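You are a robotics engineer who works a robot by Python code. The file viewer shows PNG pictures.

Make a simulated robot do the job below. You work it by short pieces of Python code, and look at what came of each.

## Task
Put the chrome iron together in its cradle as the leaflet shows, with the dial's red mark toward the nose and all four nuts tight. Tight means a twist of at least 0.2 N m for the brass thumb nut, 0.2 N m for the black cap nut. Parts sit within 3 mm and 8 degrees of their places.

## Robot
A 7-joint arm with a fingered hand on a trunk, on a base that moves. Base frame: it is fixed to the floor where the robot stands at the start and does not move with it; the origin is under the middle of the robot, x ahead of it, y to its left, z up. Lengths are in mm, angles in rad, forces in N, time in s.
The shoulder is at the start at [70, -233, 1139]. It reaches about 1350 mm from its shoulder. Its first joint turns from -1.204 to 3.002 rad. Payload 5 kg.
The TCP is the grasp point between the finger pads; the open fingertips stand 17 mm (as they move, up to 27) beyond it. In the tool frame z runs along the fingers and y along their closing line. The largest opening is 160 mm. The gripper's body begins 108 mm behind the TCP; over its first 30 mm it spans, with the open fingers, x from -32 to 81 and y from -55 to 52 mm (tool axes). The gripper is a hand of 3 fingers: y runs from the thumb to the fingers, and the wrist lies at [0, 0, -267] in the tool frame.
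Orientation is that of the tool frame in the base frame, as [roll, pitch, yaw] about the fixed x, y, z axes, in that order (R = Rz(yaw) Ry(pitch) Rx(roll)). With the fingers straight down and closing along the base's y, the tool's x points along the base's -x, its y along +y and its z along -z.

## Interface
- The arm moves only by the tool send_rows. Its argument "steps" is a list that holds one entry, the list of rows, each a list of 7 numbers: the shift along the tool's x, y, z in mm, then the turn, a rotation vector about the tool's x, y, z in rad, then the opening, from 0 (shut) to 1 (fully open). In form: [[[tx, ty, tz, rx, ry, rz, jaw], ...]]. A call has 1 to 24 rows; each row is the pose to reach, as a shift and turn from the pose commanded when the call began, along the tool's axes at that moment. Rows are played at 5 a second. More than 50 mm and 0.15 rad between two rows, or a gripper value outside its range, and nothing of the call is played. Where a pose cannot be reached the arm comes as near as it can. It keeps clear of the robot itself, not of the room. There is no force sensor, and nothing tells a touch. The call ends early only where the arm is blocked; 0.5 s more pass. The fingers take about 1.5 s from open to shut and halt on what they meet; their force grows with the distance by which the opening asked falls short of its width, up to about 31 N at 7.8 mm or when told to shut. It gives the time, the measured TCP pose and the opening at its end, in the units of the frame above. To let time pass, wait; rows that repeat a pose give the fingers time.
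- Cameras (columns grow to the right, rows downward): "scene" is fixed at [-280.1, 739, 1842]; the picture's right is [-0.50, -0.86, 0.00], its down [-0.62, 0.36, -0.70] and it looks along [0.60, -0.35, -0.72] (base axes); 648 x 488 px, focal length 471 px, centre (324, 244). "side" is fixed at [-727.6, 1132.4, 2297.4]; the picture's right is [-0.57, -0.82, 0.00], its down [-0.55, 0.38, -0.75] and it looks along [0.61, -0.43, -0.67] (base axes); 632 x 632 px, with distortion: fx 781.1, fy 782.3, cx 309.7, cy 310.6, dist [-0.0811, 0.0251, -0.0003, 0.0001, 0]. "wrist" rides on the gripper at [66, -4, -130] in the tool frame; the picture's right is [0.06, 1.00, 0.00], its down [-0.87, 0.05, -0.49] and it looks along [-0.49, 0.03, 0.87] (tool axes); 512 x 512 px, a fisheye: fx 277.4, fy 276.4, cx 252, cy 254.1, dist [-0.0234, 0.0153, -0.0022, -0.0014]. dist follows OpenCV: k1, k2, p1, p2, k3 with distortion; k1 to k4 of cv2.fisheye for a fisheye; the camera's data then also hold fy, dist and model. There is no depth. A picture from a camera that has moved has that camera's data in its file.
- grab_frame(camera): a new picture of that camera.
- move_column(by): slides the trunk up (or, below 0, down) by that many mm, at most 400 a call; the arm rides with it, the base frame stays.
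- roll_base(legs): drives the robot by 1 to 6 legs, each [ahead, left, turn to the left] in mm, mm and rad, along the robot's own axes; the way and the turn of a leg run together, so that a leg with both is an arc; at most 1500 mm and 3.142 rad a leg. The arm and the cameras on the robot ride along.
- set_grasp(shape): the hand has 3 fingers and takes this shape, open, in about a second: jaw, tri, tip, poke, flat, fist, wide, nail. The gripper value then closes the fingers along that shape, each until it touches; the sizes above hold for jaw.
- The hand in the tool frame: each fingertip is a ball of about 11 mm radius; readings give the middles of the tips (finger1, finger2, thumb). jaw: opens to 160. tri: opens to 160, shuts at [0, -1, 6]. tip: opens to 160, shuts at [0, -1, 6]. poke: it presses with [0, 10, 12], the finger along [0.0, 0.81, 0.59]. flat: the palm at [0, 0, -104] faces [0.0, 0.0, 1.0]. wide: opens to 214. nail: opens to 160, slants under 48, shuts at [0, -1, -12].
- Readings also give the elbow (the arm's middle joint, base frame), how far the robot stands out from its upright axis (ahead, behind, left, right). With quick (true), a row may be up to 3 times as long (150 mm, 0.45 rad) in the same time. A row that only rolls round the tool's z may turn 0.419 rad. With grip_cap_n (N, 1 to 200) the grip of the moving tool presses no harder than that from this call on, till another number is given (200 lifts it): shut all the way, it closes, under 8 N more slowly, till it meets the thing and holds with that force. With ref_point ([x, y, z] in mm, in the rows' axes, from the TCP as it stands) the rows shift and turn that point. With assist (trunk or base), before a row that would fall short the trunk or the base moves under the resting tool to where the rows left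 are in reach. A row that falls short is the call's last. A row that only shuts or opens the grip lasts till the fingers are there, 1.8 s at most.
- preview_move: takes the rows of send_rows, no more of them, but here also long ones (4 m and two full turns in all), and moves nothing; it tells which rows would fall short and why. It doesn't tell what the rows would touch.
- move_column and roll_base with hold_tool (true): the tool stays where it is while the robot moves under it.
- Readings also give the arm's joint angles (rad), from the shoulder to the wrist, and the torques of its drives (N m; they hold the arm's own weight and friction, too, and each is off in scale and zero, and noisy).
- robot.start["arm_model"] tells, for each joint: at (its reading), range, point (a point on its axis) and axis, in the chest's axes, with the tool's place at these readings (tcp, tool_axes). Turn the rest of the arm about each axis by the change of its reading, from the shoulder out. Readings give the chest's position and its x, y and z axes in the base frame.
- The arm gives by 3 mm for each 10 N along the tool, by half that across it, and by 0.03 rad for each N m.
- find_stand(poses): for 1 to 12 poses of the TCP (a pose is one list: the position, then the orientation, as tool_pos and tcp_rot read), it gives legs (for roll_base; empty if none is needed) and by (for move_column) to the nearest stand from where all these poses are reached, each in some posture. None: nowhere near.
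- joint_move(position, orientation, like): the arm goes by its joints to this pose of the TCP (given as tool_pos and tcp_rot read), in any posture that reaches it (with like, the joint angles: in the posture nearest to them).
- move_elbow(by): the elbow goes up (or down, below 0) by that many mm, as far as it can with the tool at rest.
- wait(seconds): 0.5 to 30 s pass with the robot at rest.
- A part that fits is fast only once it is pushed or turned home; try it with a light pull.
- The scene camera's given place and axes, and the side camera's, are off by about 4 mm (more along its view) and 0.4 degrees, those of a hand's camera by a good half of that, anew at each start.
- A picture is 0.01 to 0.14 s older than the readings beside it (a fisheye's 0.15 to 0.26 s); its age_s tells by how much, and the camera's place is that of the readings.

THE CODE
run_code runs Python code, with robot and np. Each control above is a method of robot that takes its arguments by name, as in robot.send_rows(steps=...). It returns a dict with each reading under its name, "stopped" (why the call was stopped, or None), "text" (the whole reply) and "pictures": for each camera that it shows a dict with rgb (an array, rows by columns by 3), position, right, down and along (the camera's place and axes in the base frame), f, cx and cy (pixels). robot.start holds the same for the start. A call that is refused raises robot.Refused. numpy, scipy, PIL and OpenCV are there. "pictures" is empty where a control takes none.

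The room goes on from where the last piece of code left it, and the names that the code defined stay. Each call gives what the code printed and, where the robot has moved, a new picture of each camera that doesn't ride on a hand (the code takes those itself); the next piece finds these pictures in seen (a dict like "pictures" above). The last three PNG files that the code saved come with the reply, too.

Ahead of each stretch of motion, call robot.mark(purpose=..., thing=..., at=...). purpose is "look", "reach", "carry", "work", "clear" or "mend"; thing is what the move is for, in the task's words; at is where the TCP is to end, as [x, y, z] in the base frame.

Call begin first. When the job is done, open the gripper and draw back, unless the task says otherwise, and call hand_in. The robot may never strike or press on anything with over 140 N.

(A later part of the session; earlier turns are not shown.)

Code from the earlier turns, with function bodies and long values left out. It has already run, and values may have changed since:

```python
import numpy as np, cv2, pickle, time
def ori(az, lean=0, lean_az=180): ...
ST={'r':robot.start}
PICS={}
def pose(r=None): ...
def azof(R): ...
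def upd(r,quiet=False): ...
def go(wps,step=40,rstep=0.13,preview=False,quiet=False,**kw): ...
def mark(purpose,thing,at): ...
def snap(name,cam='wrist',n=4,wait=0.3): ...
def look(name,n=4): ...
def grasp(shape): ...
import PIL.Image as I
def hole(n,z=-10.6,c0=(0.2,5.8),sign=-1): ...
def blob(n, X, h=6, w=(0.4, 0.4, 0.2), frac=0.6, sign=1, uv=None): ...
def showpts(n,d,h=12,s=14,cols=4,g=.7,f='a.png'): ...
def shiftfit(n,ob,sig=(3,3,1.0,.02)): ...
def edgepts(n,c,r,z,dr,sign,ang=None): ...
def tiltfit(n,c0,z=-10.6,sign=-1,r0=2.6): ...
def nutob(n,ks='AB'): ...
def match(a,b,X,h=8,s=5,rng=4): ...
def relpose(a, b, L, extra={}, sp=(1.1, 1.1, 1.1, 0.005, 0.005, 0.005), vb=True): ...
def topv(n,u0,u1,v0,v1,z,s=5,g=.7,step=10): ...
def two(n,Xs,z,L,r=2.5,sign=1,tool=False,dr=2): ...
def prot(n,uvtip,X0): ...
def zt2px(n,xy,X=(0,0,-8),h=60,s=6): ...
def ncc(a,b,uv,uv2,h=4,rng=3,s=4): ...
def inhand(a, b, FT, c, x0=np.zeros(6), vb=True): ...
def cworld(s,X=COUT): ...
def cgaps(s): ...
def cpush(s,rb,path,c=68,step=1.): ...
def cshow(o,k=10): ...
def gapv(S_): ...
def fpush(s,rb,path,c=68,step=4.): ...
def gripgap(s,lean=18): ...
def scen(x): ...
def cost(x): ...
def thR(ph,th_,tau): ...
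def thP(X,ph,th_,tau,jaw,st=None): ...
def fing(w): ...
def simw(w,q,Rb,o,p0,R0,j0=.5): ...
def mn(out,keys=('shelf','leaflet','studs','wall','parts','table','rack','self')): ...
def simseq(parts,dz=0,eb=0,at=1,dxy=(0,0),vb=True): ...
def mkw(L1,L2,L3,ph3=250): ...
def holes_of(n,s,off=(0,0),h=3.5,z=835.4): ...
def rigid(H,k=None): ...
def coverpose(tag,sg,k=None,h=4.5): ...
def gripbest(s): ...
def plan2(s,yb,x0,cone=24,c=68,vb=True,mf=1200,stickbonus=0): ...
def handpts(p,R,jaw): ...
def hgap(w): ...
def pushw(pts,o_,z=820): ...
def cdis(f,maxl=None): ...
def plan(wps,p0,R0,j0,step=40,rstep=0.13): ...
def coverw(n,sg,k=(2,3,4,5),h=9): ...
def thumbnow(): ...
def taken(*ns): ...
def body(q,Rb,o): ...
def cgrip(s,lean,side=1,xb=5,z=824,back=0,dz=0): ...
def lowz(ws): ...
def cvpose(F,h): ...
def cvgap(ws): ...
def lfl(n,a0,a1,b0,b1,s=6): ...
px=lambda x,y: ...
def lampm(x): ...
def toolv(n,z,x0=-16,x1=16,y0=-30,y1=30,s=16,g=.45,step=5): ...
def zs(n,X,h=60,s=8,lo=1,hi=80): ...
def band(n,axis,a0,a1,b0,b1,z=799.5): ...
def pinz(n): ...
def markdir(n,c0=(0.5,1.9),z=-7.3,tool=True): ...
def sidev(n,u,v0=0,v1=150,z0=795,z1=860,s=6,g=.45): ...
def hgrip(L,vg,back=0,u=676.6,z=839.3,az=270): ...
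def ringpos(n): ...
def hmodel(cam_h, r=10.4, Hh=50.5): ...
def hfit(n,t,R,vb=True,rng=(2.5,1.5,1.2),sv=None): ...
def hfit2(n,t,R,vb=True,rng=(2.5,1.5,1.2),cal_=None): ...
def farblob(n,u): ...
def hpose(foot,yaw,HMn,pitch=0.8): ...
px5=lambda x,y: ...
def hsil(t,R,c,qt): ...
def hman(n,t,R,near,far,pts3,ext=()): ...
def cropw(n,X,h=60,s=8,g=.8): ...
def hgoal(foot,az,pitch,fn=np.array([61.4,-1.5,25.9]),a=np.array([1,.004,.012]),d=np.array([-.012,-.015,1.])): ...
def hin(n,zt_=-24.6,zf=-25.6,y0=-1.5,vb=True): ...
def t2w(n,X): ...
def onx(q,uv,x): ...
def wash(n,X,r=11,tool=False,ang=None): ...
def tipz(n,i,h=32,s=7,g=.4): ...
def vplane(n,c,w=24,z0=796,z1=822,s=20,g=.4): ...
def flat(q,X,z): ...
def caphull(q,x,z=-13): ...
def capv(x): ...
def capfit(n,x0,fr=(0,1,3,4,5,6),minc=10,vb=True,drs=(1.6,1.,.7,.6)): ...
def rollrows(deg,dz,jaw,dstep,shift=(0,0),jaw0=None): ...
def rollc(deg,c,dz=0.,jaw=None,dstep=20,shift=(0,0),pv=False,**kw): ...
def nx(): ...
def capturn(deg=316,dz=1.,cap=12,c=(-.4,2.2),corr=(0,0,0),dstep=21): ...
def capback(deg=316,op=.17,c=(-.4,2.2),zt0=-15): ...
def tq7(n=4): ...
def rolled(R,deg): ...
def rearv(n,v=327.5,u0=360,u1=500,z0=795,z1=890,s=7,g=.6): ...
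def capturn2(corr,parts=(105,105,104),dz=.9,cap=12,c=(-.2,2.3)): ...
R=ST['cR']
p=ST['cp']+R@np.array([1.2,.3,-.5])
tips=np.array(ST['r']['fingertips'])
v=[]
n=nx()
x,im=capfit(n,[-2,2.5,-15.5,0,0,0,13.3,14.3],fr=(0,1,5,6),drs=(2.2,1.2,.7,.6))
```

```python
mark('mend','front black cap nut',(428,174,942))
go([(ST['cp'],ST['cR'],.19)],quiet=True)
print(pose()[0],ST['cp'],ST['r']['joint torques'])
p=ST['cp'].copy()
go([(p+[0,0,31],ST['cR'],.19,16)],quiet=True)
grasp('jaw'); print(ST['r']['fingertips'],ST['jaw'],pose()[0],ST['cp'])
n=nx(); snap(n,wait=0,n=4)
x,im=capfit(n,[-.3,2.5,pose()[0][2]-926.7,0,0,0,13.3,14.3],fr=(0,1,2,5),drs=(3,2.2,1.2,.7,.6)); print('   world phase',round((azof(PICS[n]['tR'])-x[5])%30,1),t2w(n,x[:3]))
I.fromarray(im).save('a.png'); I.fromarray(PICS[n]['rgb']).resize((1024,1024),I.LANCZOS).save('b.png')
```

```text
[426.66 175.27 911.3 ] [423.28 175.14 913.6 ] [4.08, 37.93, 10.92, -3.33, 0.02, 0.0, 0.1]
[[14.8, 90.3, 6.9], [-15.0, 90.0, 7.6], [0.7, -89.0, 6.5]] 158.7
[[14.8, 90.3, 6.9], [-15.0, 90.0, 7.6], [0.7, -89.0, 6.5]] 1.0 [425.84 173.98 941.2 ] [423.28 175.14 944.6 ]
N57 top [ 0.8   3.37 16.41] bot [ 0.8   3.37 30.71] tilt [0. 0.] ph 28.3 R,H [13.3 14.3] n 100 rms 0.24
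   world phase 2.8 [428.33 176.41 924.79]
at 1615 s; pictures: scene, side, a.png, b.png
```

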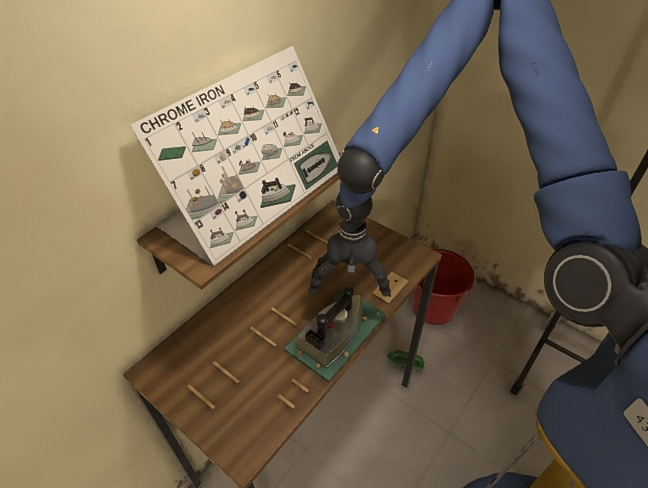

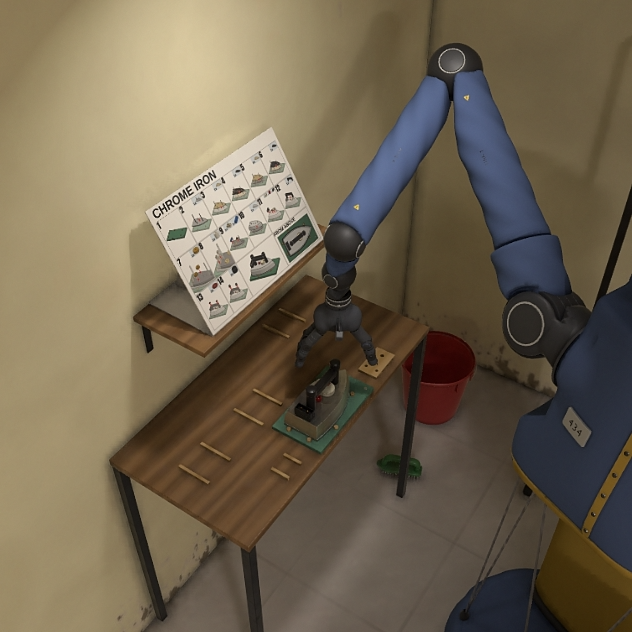

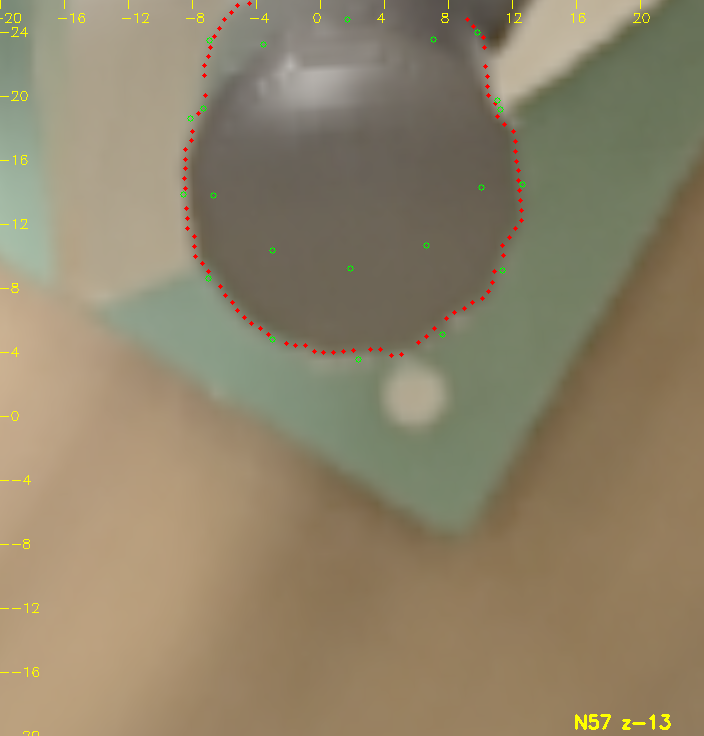

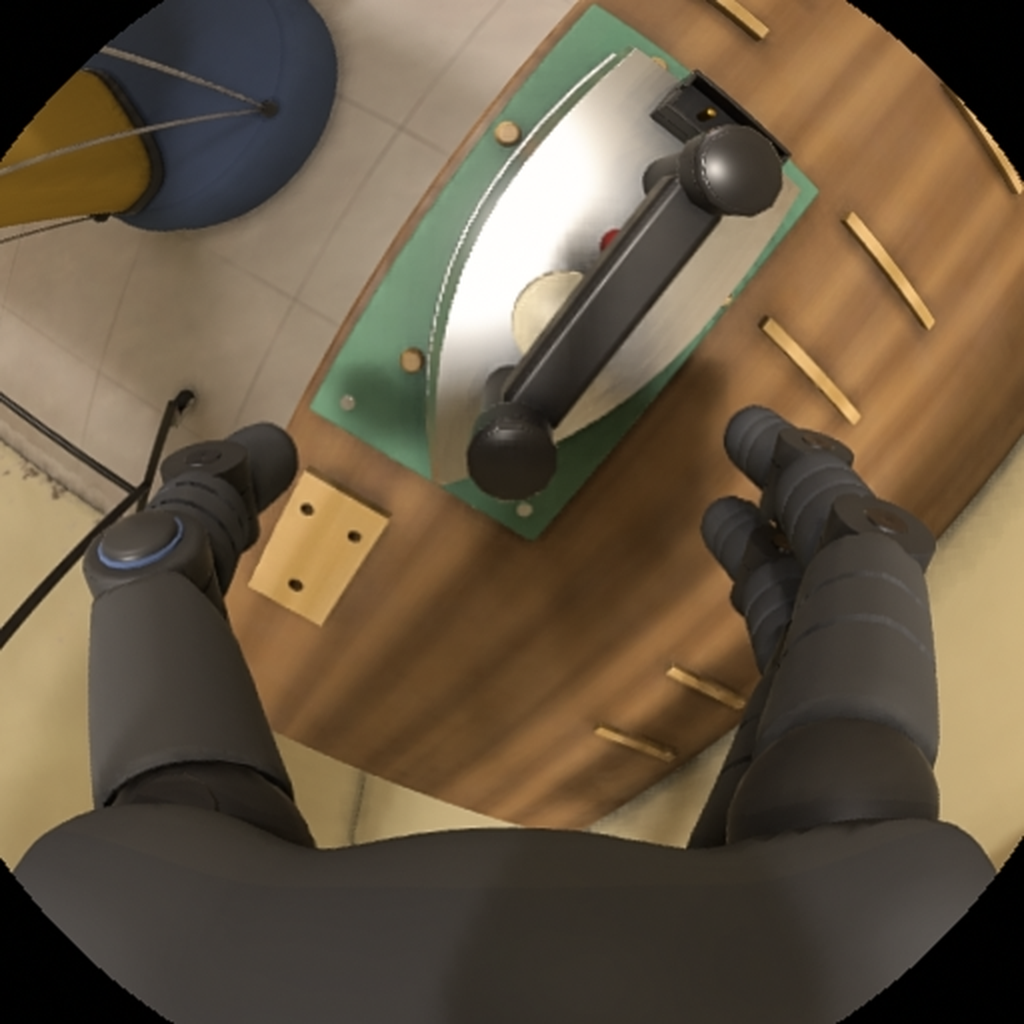

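```python
seenk=set()
for k,q in PICS.items():
    if 'tips' in q and q['tips'] is not None:
        t=np.array(q['tips'])
        if t.shape==(3,3) and t[:,2].min()>-2:
            key=int((t[0,1]-t[2,1]-22)//4)
            if key in seenk: continue
            seenk.add(key); print(k,round(t[0,1]-t[2,1]-22,1),t.tolist())
I.fromarray(np.hstack([topv('N57',400,456,150,310,z,s=6) for z in (906,)]+[topv('N52',400,456,150,310,906,s=6),topv('N47',400,456,150,310,906,s=6),topv('N27',400,456,150,310,906,s=6)])).save('a.png')
```

```text
L1 160.3 [[14.7, 90.5, 6.0], [-14.9, 89.4, 6.3], [-1.0, -91.8, 4.8]]
A1 134.9 [[14.9, 77.5, 6.4], [-14.5, 77.5, 6.6], [-0.5, -79.4, 4.9]]
A3 129.6 [[14.7, 75.1, 6.4], [-14.6, 75.3, 6.2], [0.8, -76.5, 5.0]]
A4 103.7 [[15.2, 60.8, 6.7], [-14.7, 63.1, 6.0], [0.1, -64.9, 5.3]]
A5 76.7 [[15.1, 51.7, 5.7], [-15.2, 51.8, 6.2], [-0.4, -47.0, 4.8]]
A7 141.6 [[14.9, 80.9, 6.2], [-15.0, 80.8, 5.2], [-0.6, -82.7, 5.0]]
A8 56.6 [[14.9, 9.8, 6.0], [-15.2, 64.2, 5.7], [-0.5, -68.8, 5.1]]
B2 6.3 [[14.5, 4.3, 4.3], [-15.2, 23.3, 5.8], [-0.3, -24.0, 5.5]]
B6 104.9 [[15.0, 65.0, 5.8], [-14.9, 65.9, 5.9], [0.4, -61.9, 6.0]]
B8 126.3 [[15.6, 72.6, 5.6], [-15.0, 73.0, 6.5], [-0.6, -75.7, 5.3]]
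M2 35.6 [[14.9, 4.5, 5.3], [-15.4, 47.8, 6.1], [0.4, -53.1, 4.3]]
M3 74.8 [[14.9, 45.8, 6.8], [-14.9, 49.2, 6.1], [0.1, -51.0, 5.2]]
M5 176.4 [[14.6, 99.0, 2.1], [-14.6, 98.0, 2.1], [0.2, -99.4, -0.1]]
M6 167.1 [[14.6, 92.0, 4.9], [-14.3, 91.8, 4.2], [0.0, -97.1, 2.3]]
M9 87.3 [[15.2, 53.6, 5.9], [-15.1, 54.5, 6.7], [-0.5, -55.7, 5.4]]
n5 168.2 [[14.2, 93.7, 4.2], [-15.0, 92.2, 4.8], [-0.1, -96.5, 1.6]]
m0 111.4 [[14.8, 65.5, 7.3], [-14.7, 67.2, 6.8], [0.2, -67.9, 6.2]]
m1 99.1 [[15.3, 59.3, 7.2], [-15.1, 59.8, 6.6], [0.5, -61.8, 5.2]]
p3 158.5 [[14.8, 89.7, 6.0], [-14.1, 89.0, 6.3], [0.0, -90.8, 5.2]]
p5 148.5 [[14.6, 82.7, 6.3], [-15.1, 82.6, 5.9], [-0.4, -87.8, 4.9]]
p7 155.8 [[14.7, 86.1, 6.5], [-14.5, 86.6, 6.0], [0.3, -91.7, 4.6]]
p8 146.7 [[14.4, 80.8, 7.8], [-14.7, 80.7, 7.6], [0.0, -87.9, 5.9]]
f1 117.6 [[15.1, 69.4, 6.3], [-15.2, 68.4, 5.8], [-0.3, -70.2, 5.3]]
f3 113.0 [[15.0, 66.3, 6.2], [-15.3, 66.9, 6.1], [0.0, -68.7, 5.1]]
f5 81.2 [[14.7, 49.3, 5.8], [-14.0, 52.6, 6.4], [-0.4, -53.9, 5.9]]
g9 62.8 [[15.2, 42.1, 5.5], [-14.6, 40.6, 6.2], [0.2, -42.7, 5.3]]
k16 88.2 [[15.1, 54.2, 5.9], [-14.9, 53.8, 7.3], [-0.4, -56.0, 4.9]]
k58 69.4 [[14.4, 40.3, 7.5], [-14.2, 35.8, 5.5], [0.3, -51.1, 4.9]]
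k59 3.3 [[15.3, 15.5, 6.3], [-14.8, 15.6, 6.2], [-0.6, -9.8, -0.3]]
k65 -4.7 [[15.3, 3.2, 2.7], [-14.4, 10.9, 6.2], [0.3, -14.1, 5.0]]
k66 12.9 [[14.8, 16.9, 7.7], [-15.4, 17.4, 6.9], [0.7, -18.0, 4.9]]
k70 16.0 [[15.5, 17.7, 5.5], [-15.8, 16.9, 5.8], [0.3, -20.3, 4.9]]
k89 31.6 [[14.9, 25.8, 6.5], [-14.5, 27.1, 6.2], [0.2, -27.8, 5.2]]
k91 9.8 [[15.1, 14.0, 6.6], [-15.0, 16.2, 7.1], [0.0, -17.8, 4.9]]
k92 -14.1 [[14.9, 2.1, 1.2], [-15.5, 15.2, 6.6], [0.6, -5.8, -0.6]]
k102 -2.9 [[14.7, 9.5, 2.8], [-14.1, 14.6, 6.8], [0.0, -9.6, 1.4]]
k107 27.6 [[15.1, 25.1, 6.0], [-15.0, 26.6, 6.5], [0.6, -24.5, 5.3]]
u3 36.9 [[14.6, 27.0, 5.8], [-15.5, 26.2, 6.2], [0.0, -31.9, 5.6]]
u4 21.9 [[14.1, 27.7, 6.7], [-14.4, 20.9, 5.8], [-0.1, -16.2, 4.6]]
x6 64.6 [[14.0, 42.5, 1.0], [-15.6, 42.8, 0.2], [0.0, -44.1, -0.8]]
y3 95.6 [[14.5, 57.7, 5.9], [-15.4, 58.5, 6.4], [0.5, -59.9, 4.4]]
at 1615 s; pictures: a.png
```

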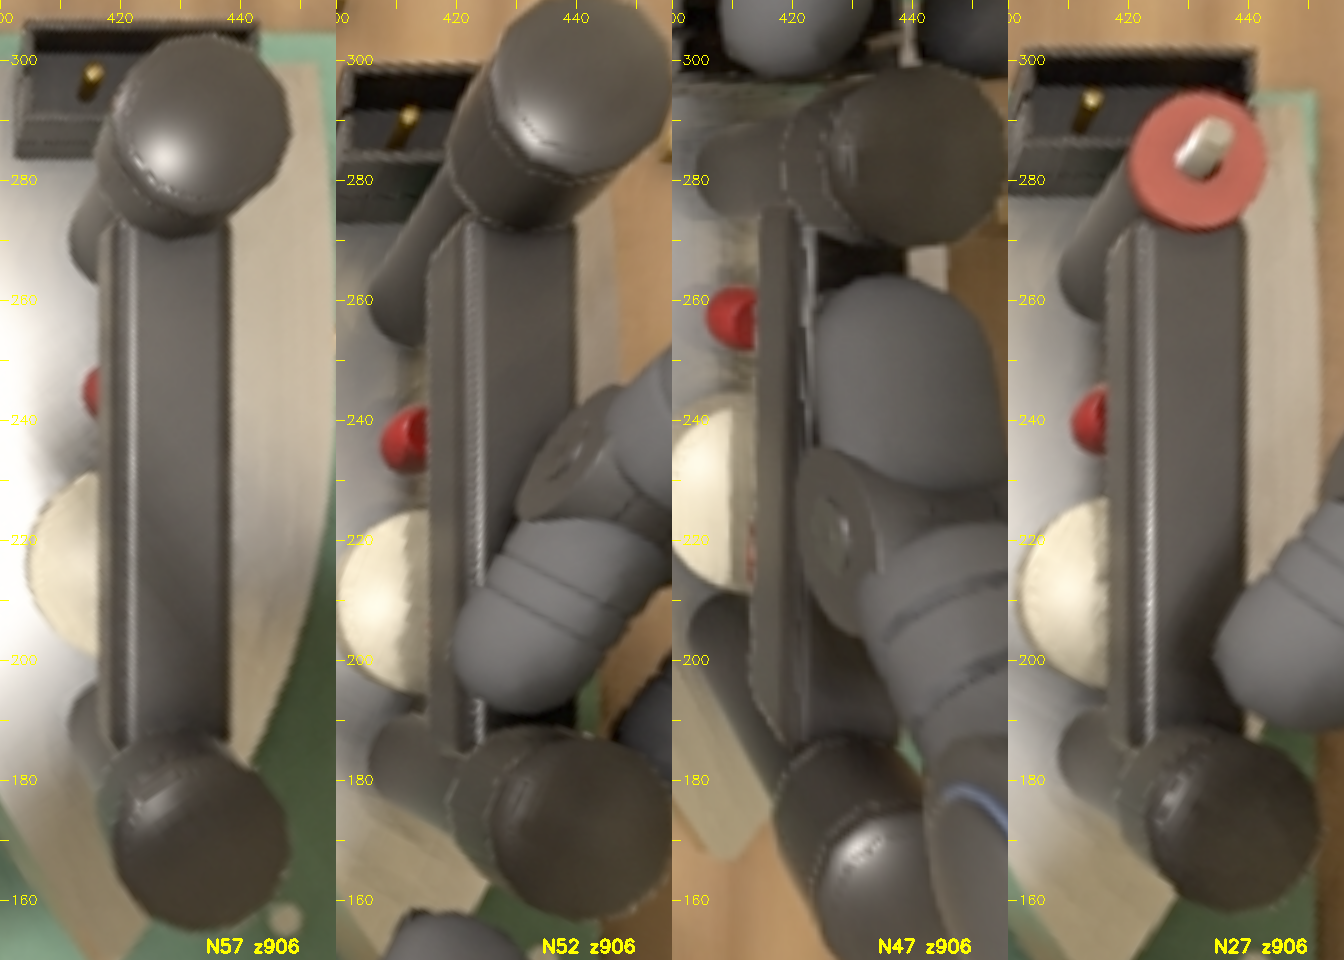

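```python
mark('reach','front black cap nut',(429,175,926))
R1=ori(211); nut=np.array([428.2,176.2,0]); tgt=nut-R1@np.array([0,2.,0]); tgt[2]=926.3
off=np.array([3.0,-.3,-2.8])
c=tgt-off
go([((ST['cp']+c)/2*[1,1,0]+[0,0,940],ori(176),.3),(c,R1,.22)],rstep=.147,quiet=True)
n=nx(); look(n); print(n,pose()[0],ST['cp'],ST['r']['fingertips'],ST['r']['joint torques'])
x,im=capfit(n,[0,2,pose()[0][2]-926.5,0,0,0,13.3,14.3],fr=(0,1,2,5),drs=(2.6,2.2,1.2,.7,.6)); print('   world phase',round((azof(PICS[n]['tR'])-x[5])%30,1),t2w(n,x[:3]))
I.fromarray(im).save('a.png'); I.fromarray(PICS[n]['rgb']).resize((1024,1024),I.LANCZOS).save('b.png')
```

```text
N58 [428.56 176.03 926.2 ] [426.23 174.79 929.1 ] [[15.4, 27.5, 5.8], [-15.2, 28.2, 5.3], [0.5, -30.5, 4.2]] [2.64, 36.44, 9.49, -3.03, -0.36, -0.09, 0.28]
N58 top [-0.31  0.72  2.06] bot [-0.31  0.72 16.36] tilt [0. 0.] ph 9.0 R,H [13.3 14.3] n 113 rms 0.2
   world phase 22.1 [428.45 176.81 924.14]
at 1619 s; pictures: scene, side, a.png, b.png
```

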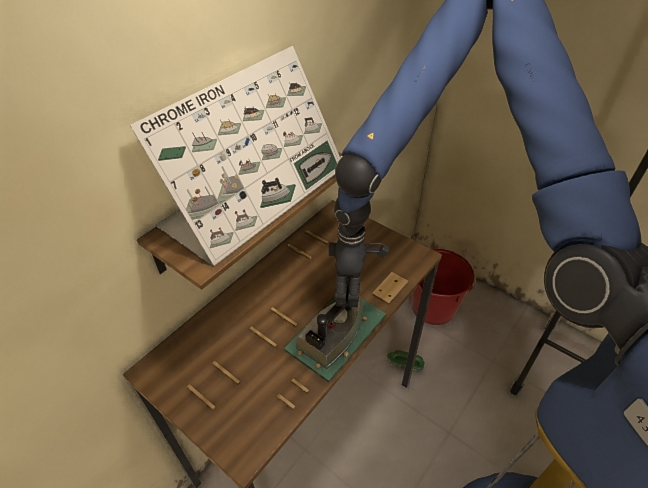

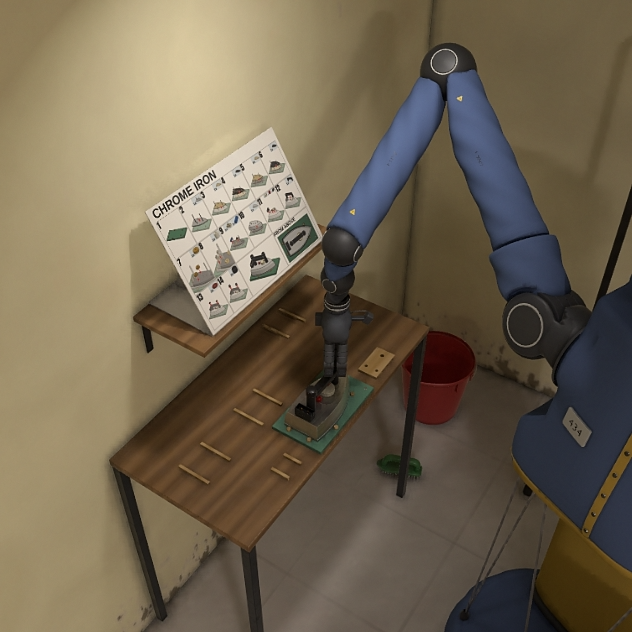

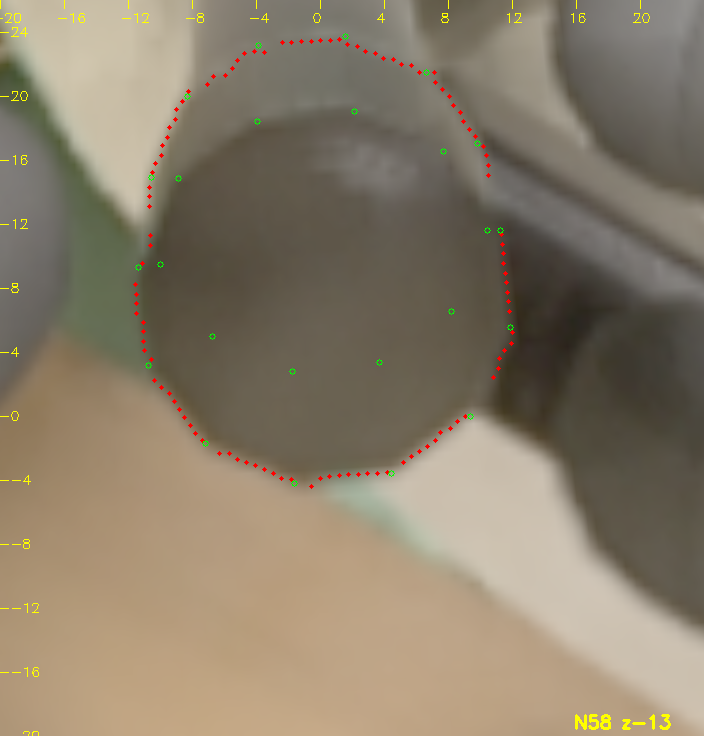

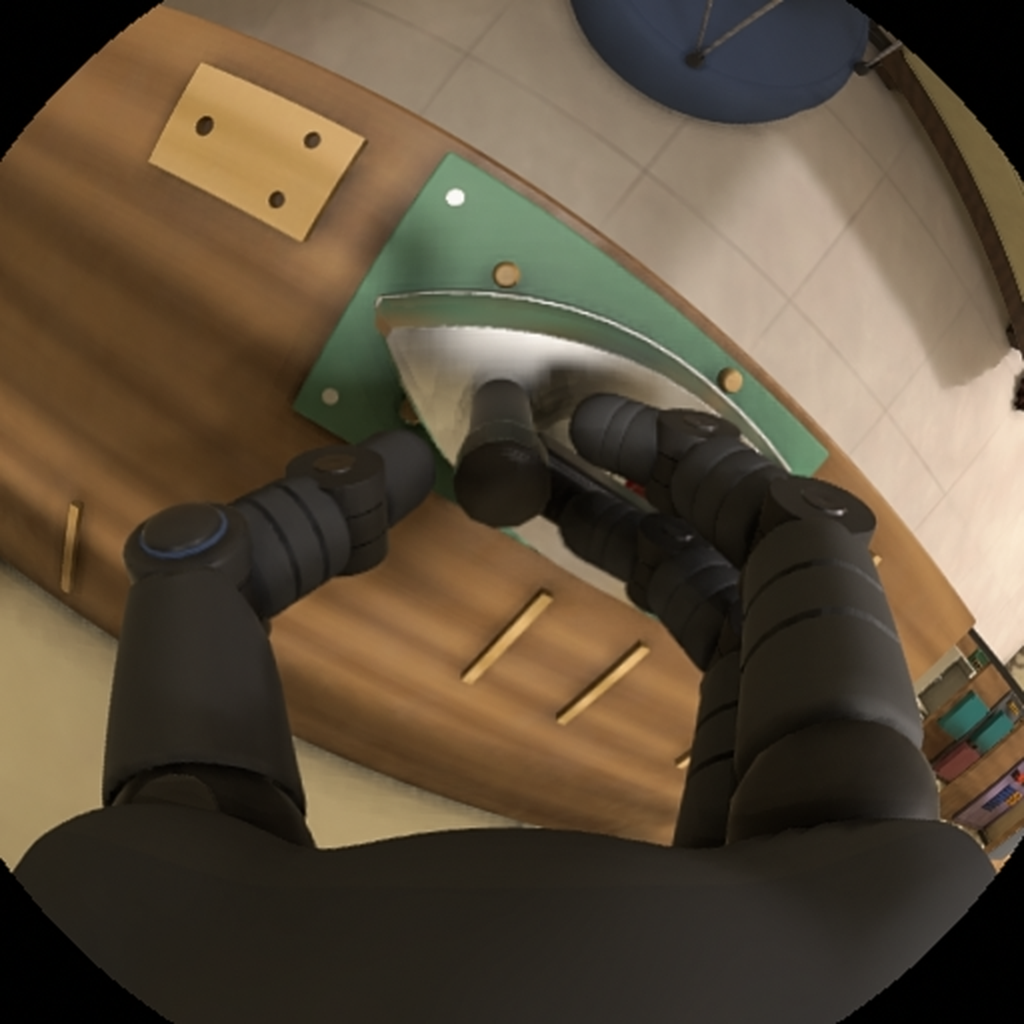

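```python
mark('work','front black cap nut',(429,175,925))
R=ST['cR']; p=ST['cp']+R@np.array([-.2,-.7,1.0])
go([(p,R,0.),(p,R,0.)],quiet=True,grip_cap_n=20)
print(ST['r']['fingertips'],ST['r']['opening'],ST['r']['joint torques'],pose()[0])
n=nx(); look(n); print(n,pose()[0],ST['r']['fingertips'],ST['r']['joint torques'])
x,im=capfit(n,[0,1.5,1,0,0,0,13.3,14.3],fr=(0,1,5,6),drs=(2.2,1.2,.7,.6))
I.fromarray(toolv(n,4,-24,26,-30,34,s=14)).save('a.png'); I.fromarray(PICS[n]['rgb']).resize((1024,1024),I.LANCZOS).save('b.png')
```

```text
[[15.0, 17.3, 6.3], [-14.9, 21.4, 6.2], [-0.6, -22.3, 5.6]] 17.5 [3.16, 35.1, 9.67, -3.17, 0.27, 0.2, 0.19] [428.57 174.96 927.5 ]
N59 [429.81 173.73 927.5 ] [[14.7, 15.4, 7.5], [-14.9, 16.2, 7.0], [-0.3, -19.1, 6.7]] [3.45, 34.75, 9.54, -3.25, 0.71, 0.17, 0.07]
N59 top [0.91 2.5  1.  ] bot [ 0.91  2.5  15.3 ] tilt [0. 0.] ph 7.3 R,H [12.99 14.3 ] n 26 rms 0.17
at 1622 s; pictures: scene, side, a.png, b.png
```

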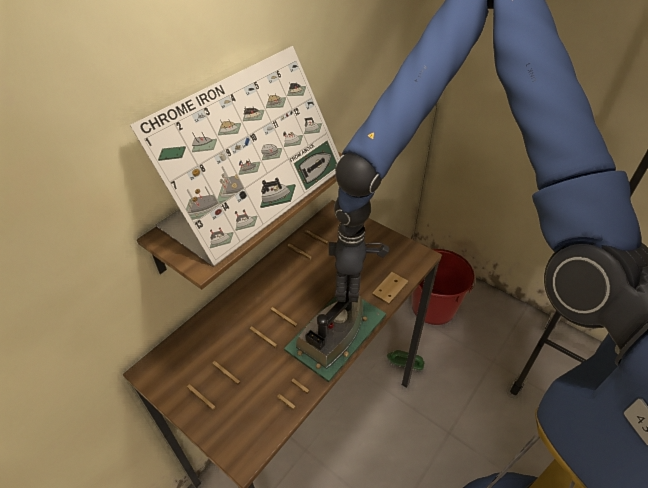

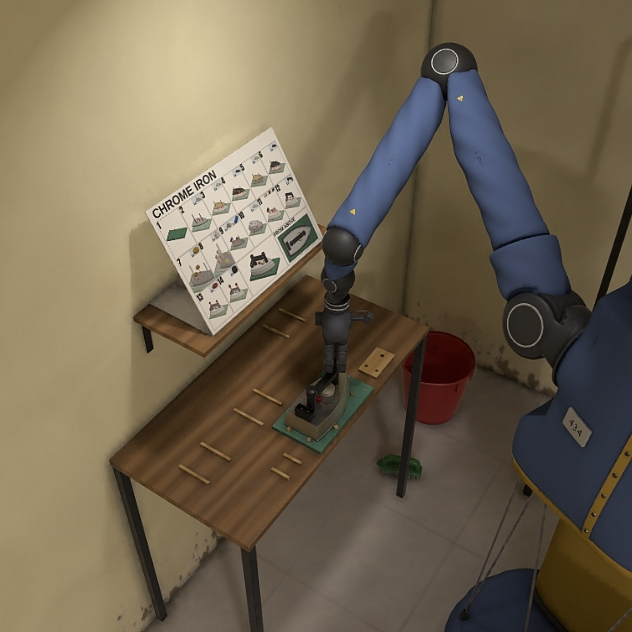

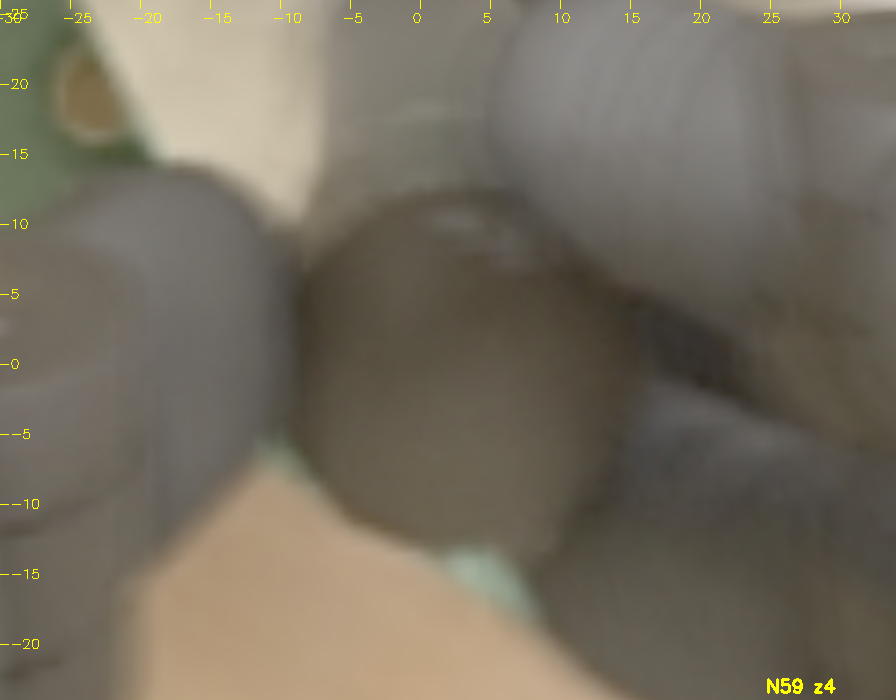

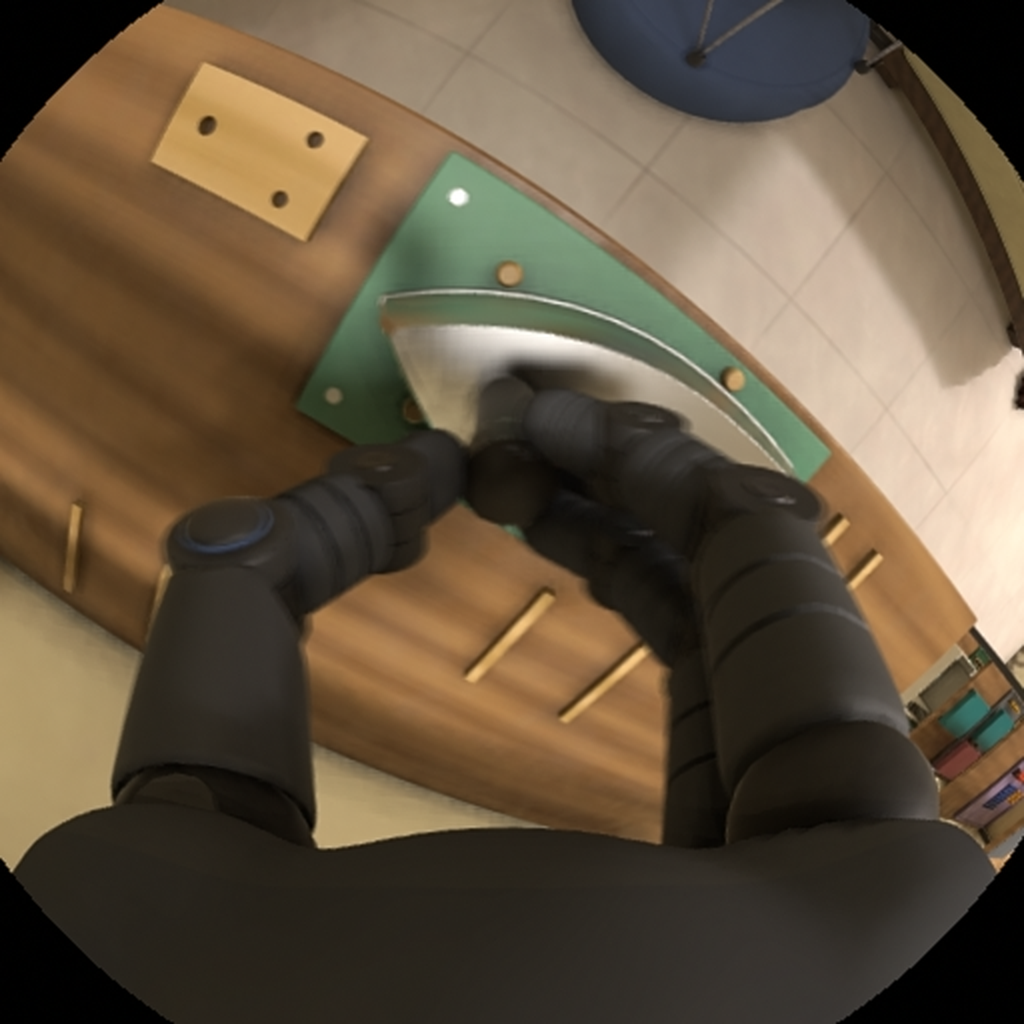

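```python
n=nx(); look(n,n=1); print(n,pose()[0],ST['r']['fingertips'],ST['r']['joint torques'])
tips=np.array(ST['r']['fingertips'])
if tips[:2,1].min()>11.5 and tips[2,1]<-16:
    rollc(23,(0,2.),jaw=0.,dstep=23); print(ST['r']['fingertips'])
    n=nx(); look(n,n=1); print(n,pose()[0],ST['r']['fingertips'],ST['r']['joint torques'])
I.fromarray(toolv(n,4,-24,26,-30,34,s=14)).save('a.png'); I.fromarray(PICS[n]['rgb']).resize((1024,1024),I.LANCZOS).save('b.png')
```

```text
N60 [432.76 172.48 927.8 ] [[16.0, -12.1, -4.3], [-15.0, 7.8, 5.0], [-0.5, -12.4, 2.9]] [3.0, 29.8, 11.43, 3.99, 2.5, 3.05, 0.14]
at 1623 s; pictures: scene, side, a.png, b.png
```

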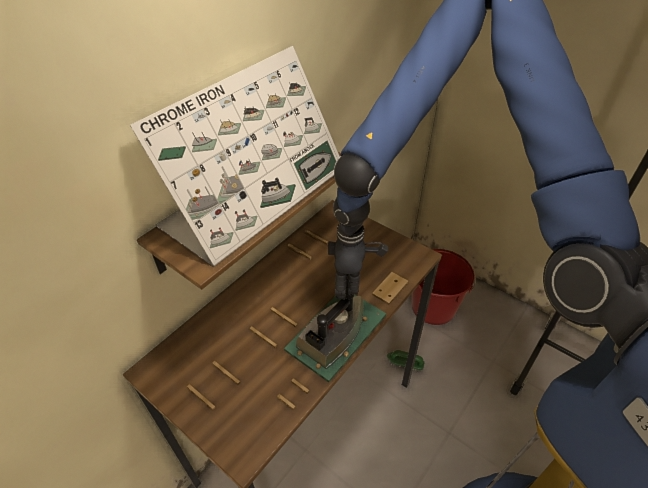

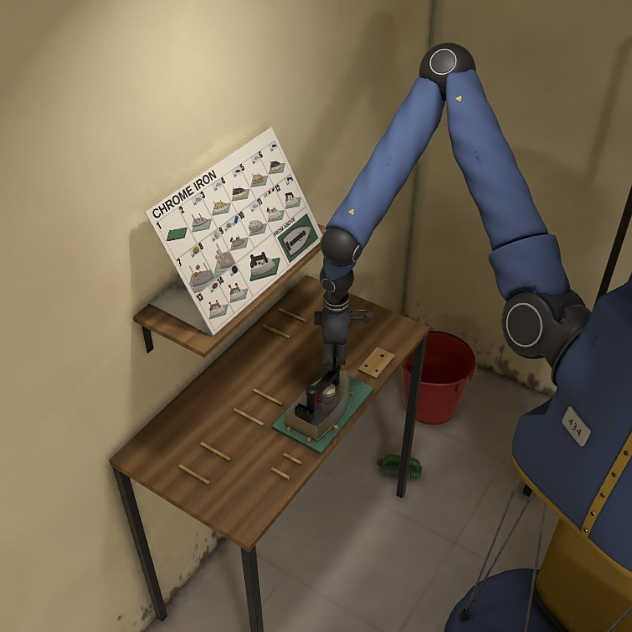

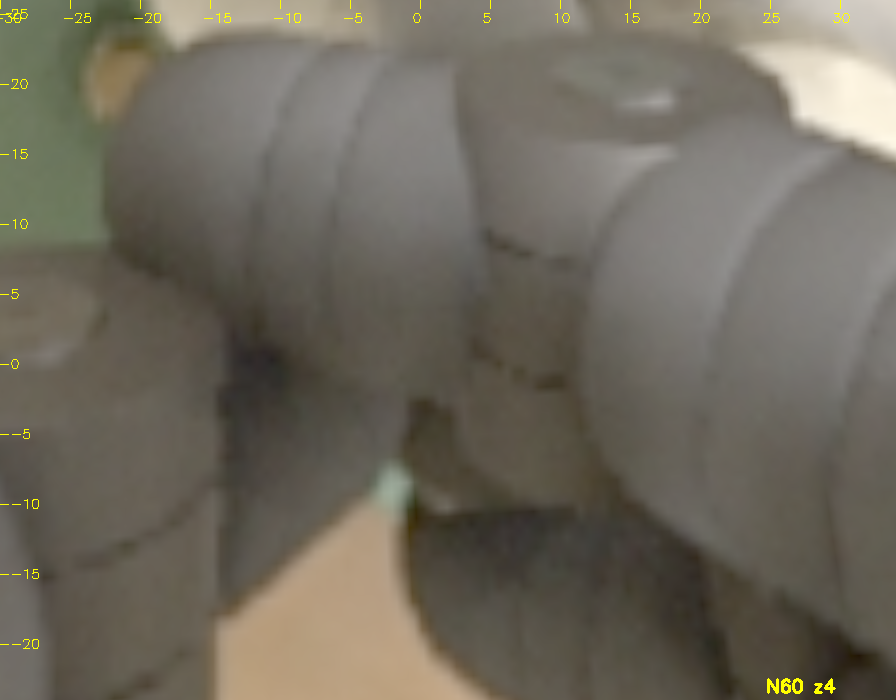

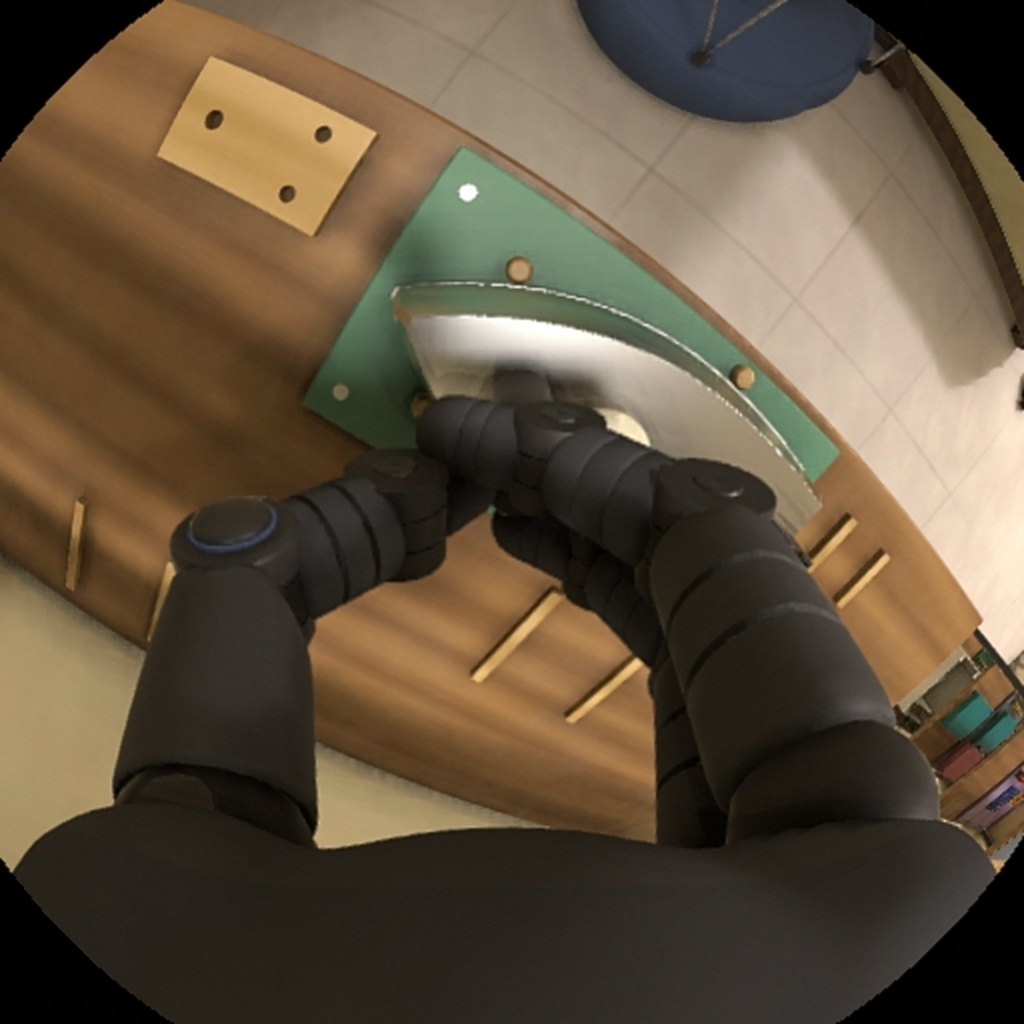

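```python
mark('clear','front black cap nut',(429,175,925))
go([(ST['cp'],ST['cR'],.24)],quiet=True)
n=nx(); look(n); print(n,pose()[0],ST['r']['fingertips'],ST['r']['joint torques'])
x,im=capfit(n,[0,1.5,1,0,0,0,13.3,14.3],fr=(0,1,2,5),drs=(2.6,2.2,1.2,.7,.6)); print('   world phase',round((azof(PICS[n]['tR'])-x[5])%30,1),t2w(n,x[:3]))
I.fromarray(im).save('a.png'); I.fromarray(PICS[n]['rgb']).resize((1024,1024),I.LANCZOS).save('b.png')
```

```text
N61 [424.03 171.25 927.2 ] [[14.6, 29.7, 6.5], [-14.6, 30.8, 6.5], [0.6, -32.4, 4.9]] [6.59, 37.73, 13.56, -12.62, 2.13, -3.91, 0.64]
N61 top [-7.86  1.26 15.57] bot [-7.86  1.26 29.87] tilt [0. 0.] ph 29.1 R,H [13.3 14.3] n 30 rms 0.29
   world phase 2.9 [429.82 176.54 911.57]
at 1626 s; pictures: scene, side, a.png, b.png
```

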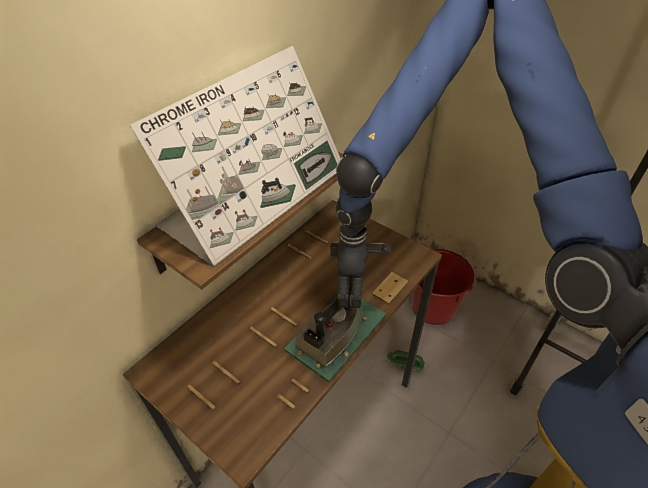

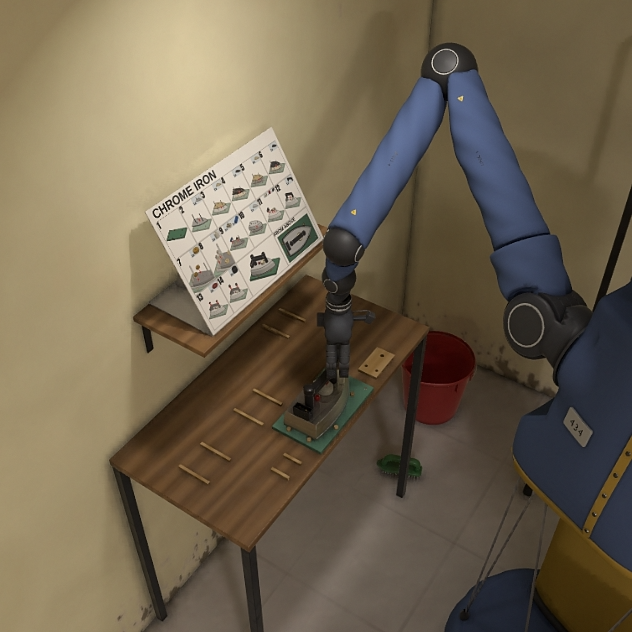

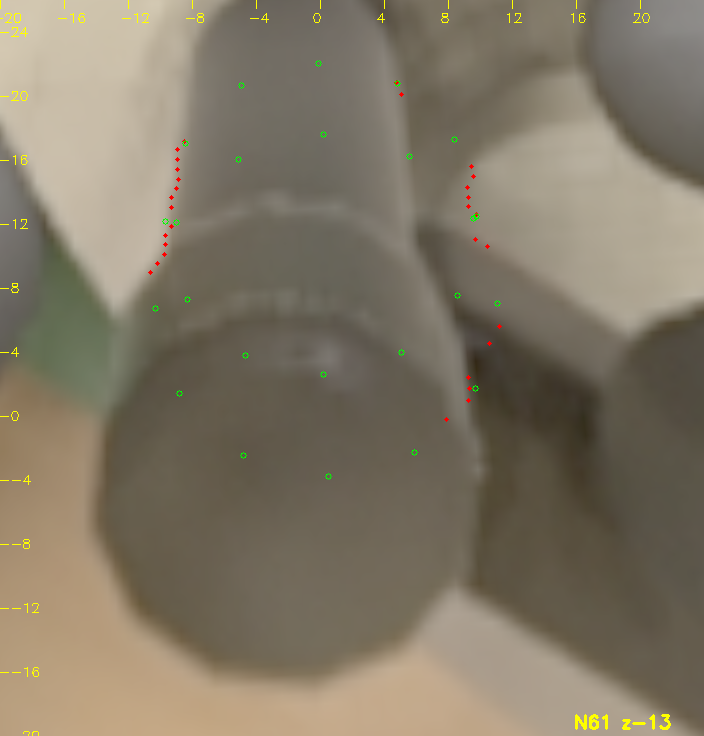

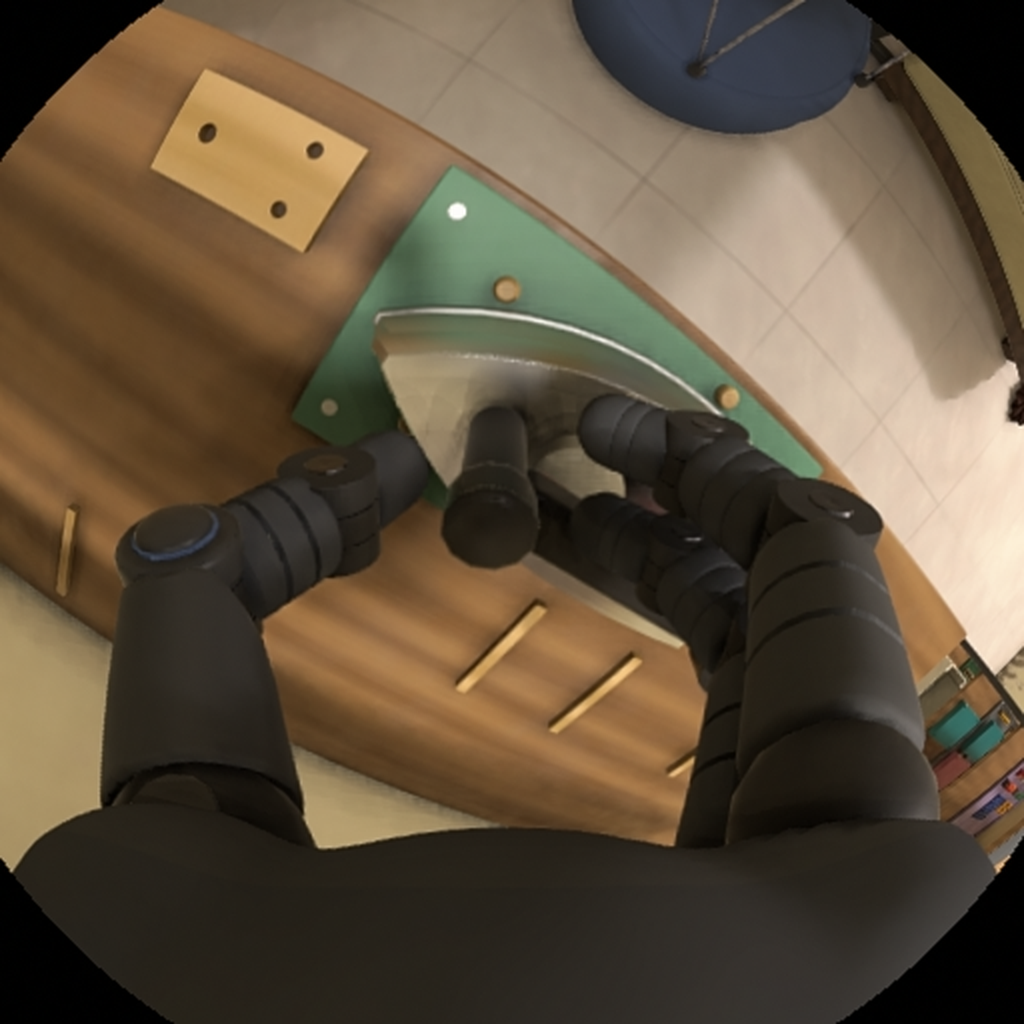

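```python
mark('mend','chrome iron',(421,175,962))
p=ST['cp'].copy(); R=ST['cR']
go([(p+[-8,0,7],R,.24,2.2),(p+[-8,0,14],R,.24,4),(p+[-8,0,36],R,.24,12)],quiet=True)
n=nx(); look(n); print(n,pose()[0],ST['r']['fingertips'],ST['r']['joint torques'])
snap('Qs','scene'); snap('Qd','side')
I.fromarray(PICS[n]['rgb']).resize((1024,1024),I.LANCZOS).save('b.png')
X=(428,225,850)
I.fromarray(np.vstack([np.hstack([cropw('Ps',X,62,5),cropw('Qs',X,62,5)]),np.hstack([cropw('Pd',X,62,5),cropw('Qd',X,62,5)])])).save('a.png')
```

```text
N62 [420.71 173.5  961.8 ] [[14.6, 29.7, 6.5], [-15.6, 29.8, 5.8], [0.6, -32.4, 4.9]] [2.48, 35.72, 9.98, -4.41, -0.02, -0.08, 0.11]
at 1629 s; pictures: scene, side, b.png, a.png
```

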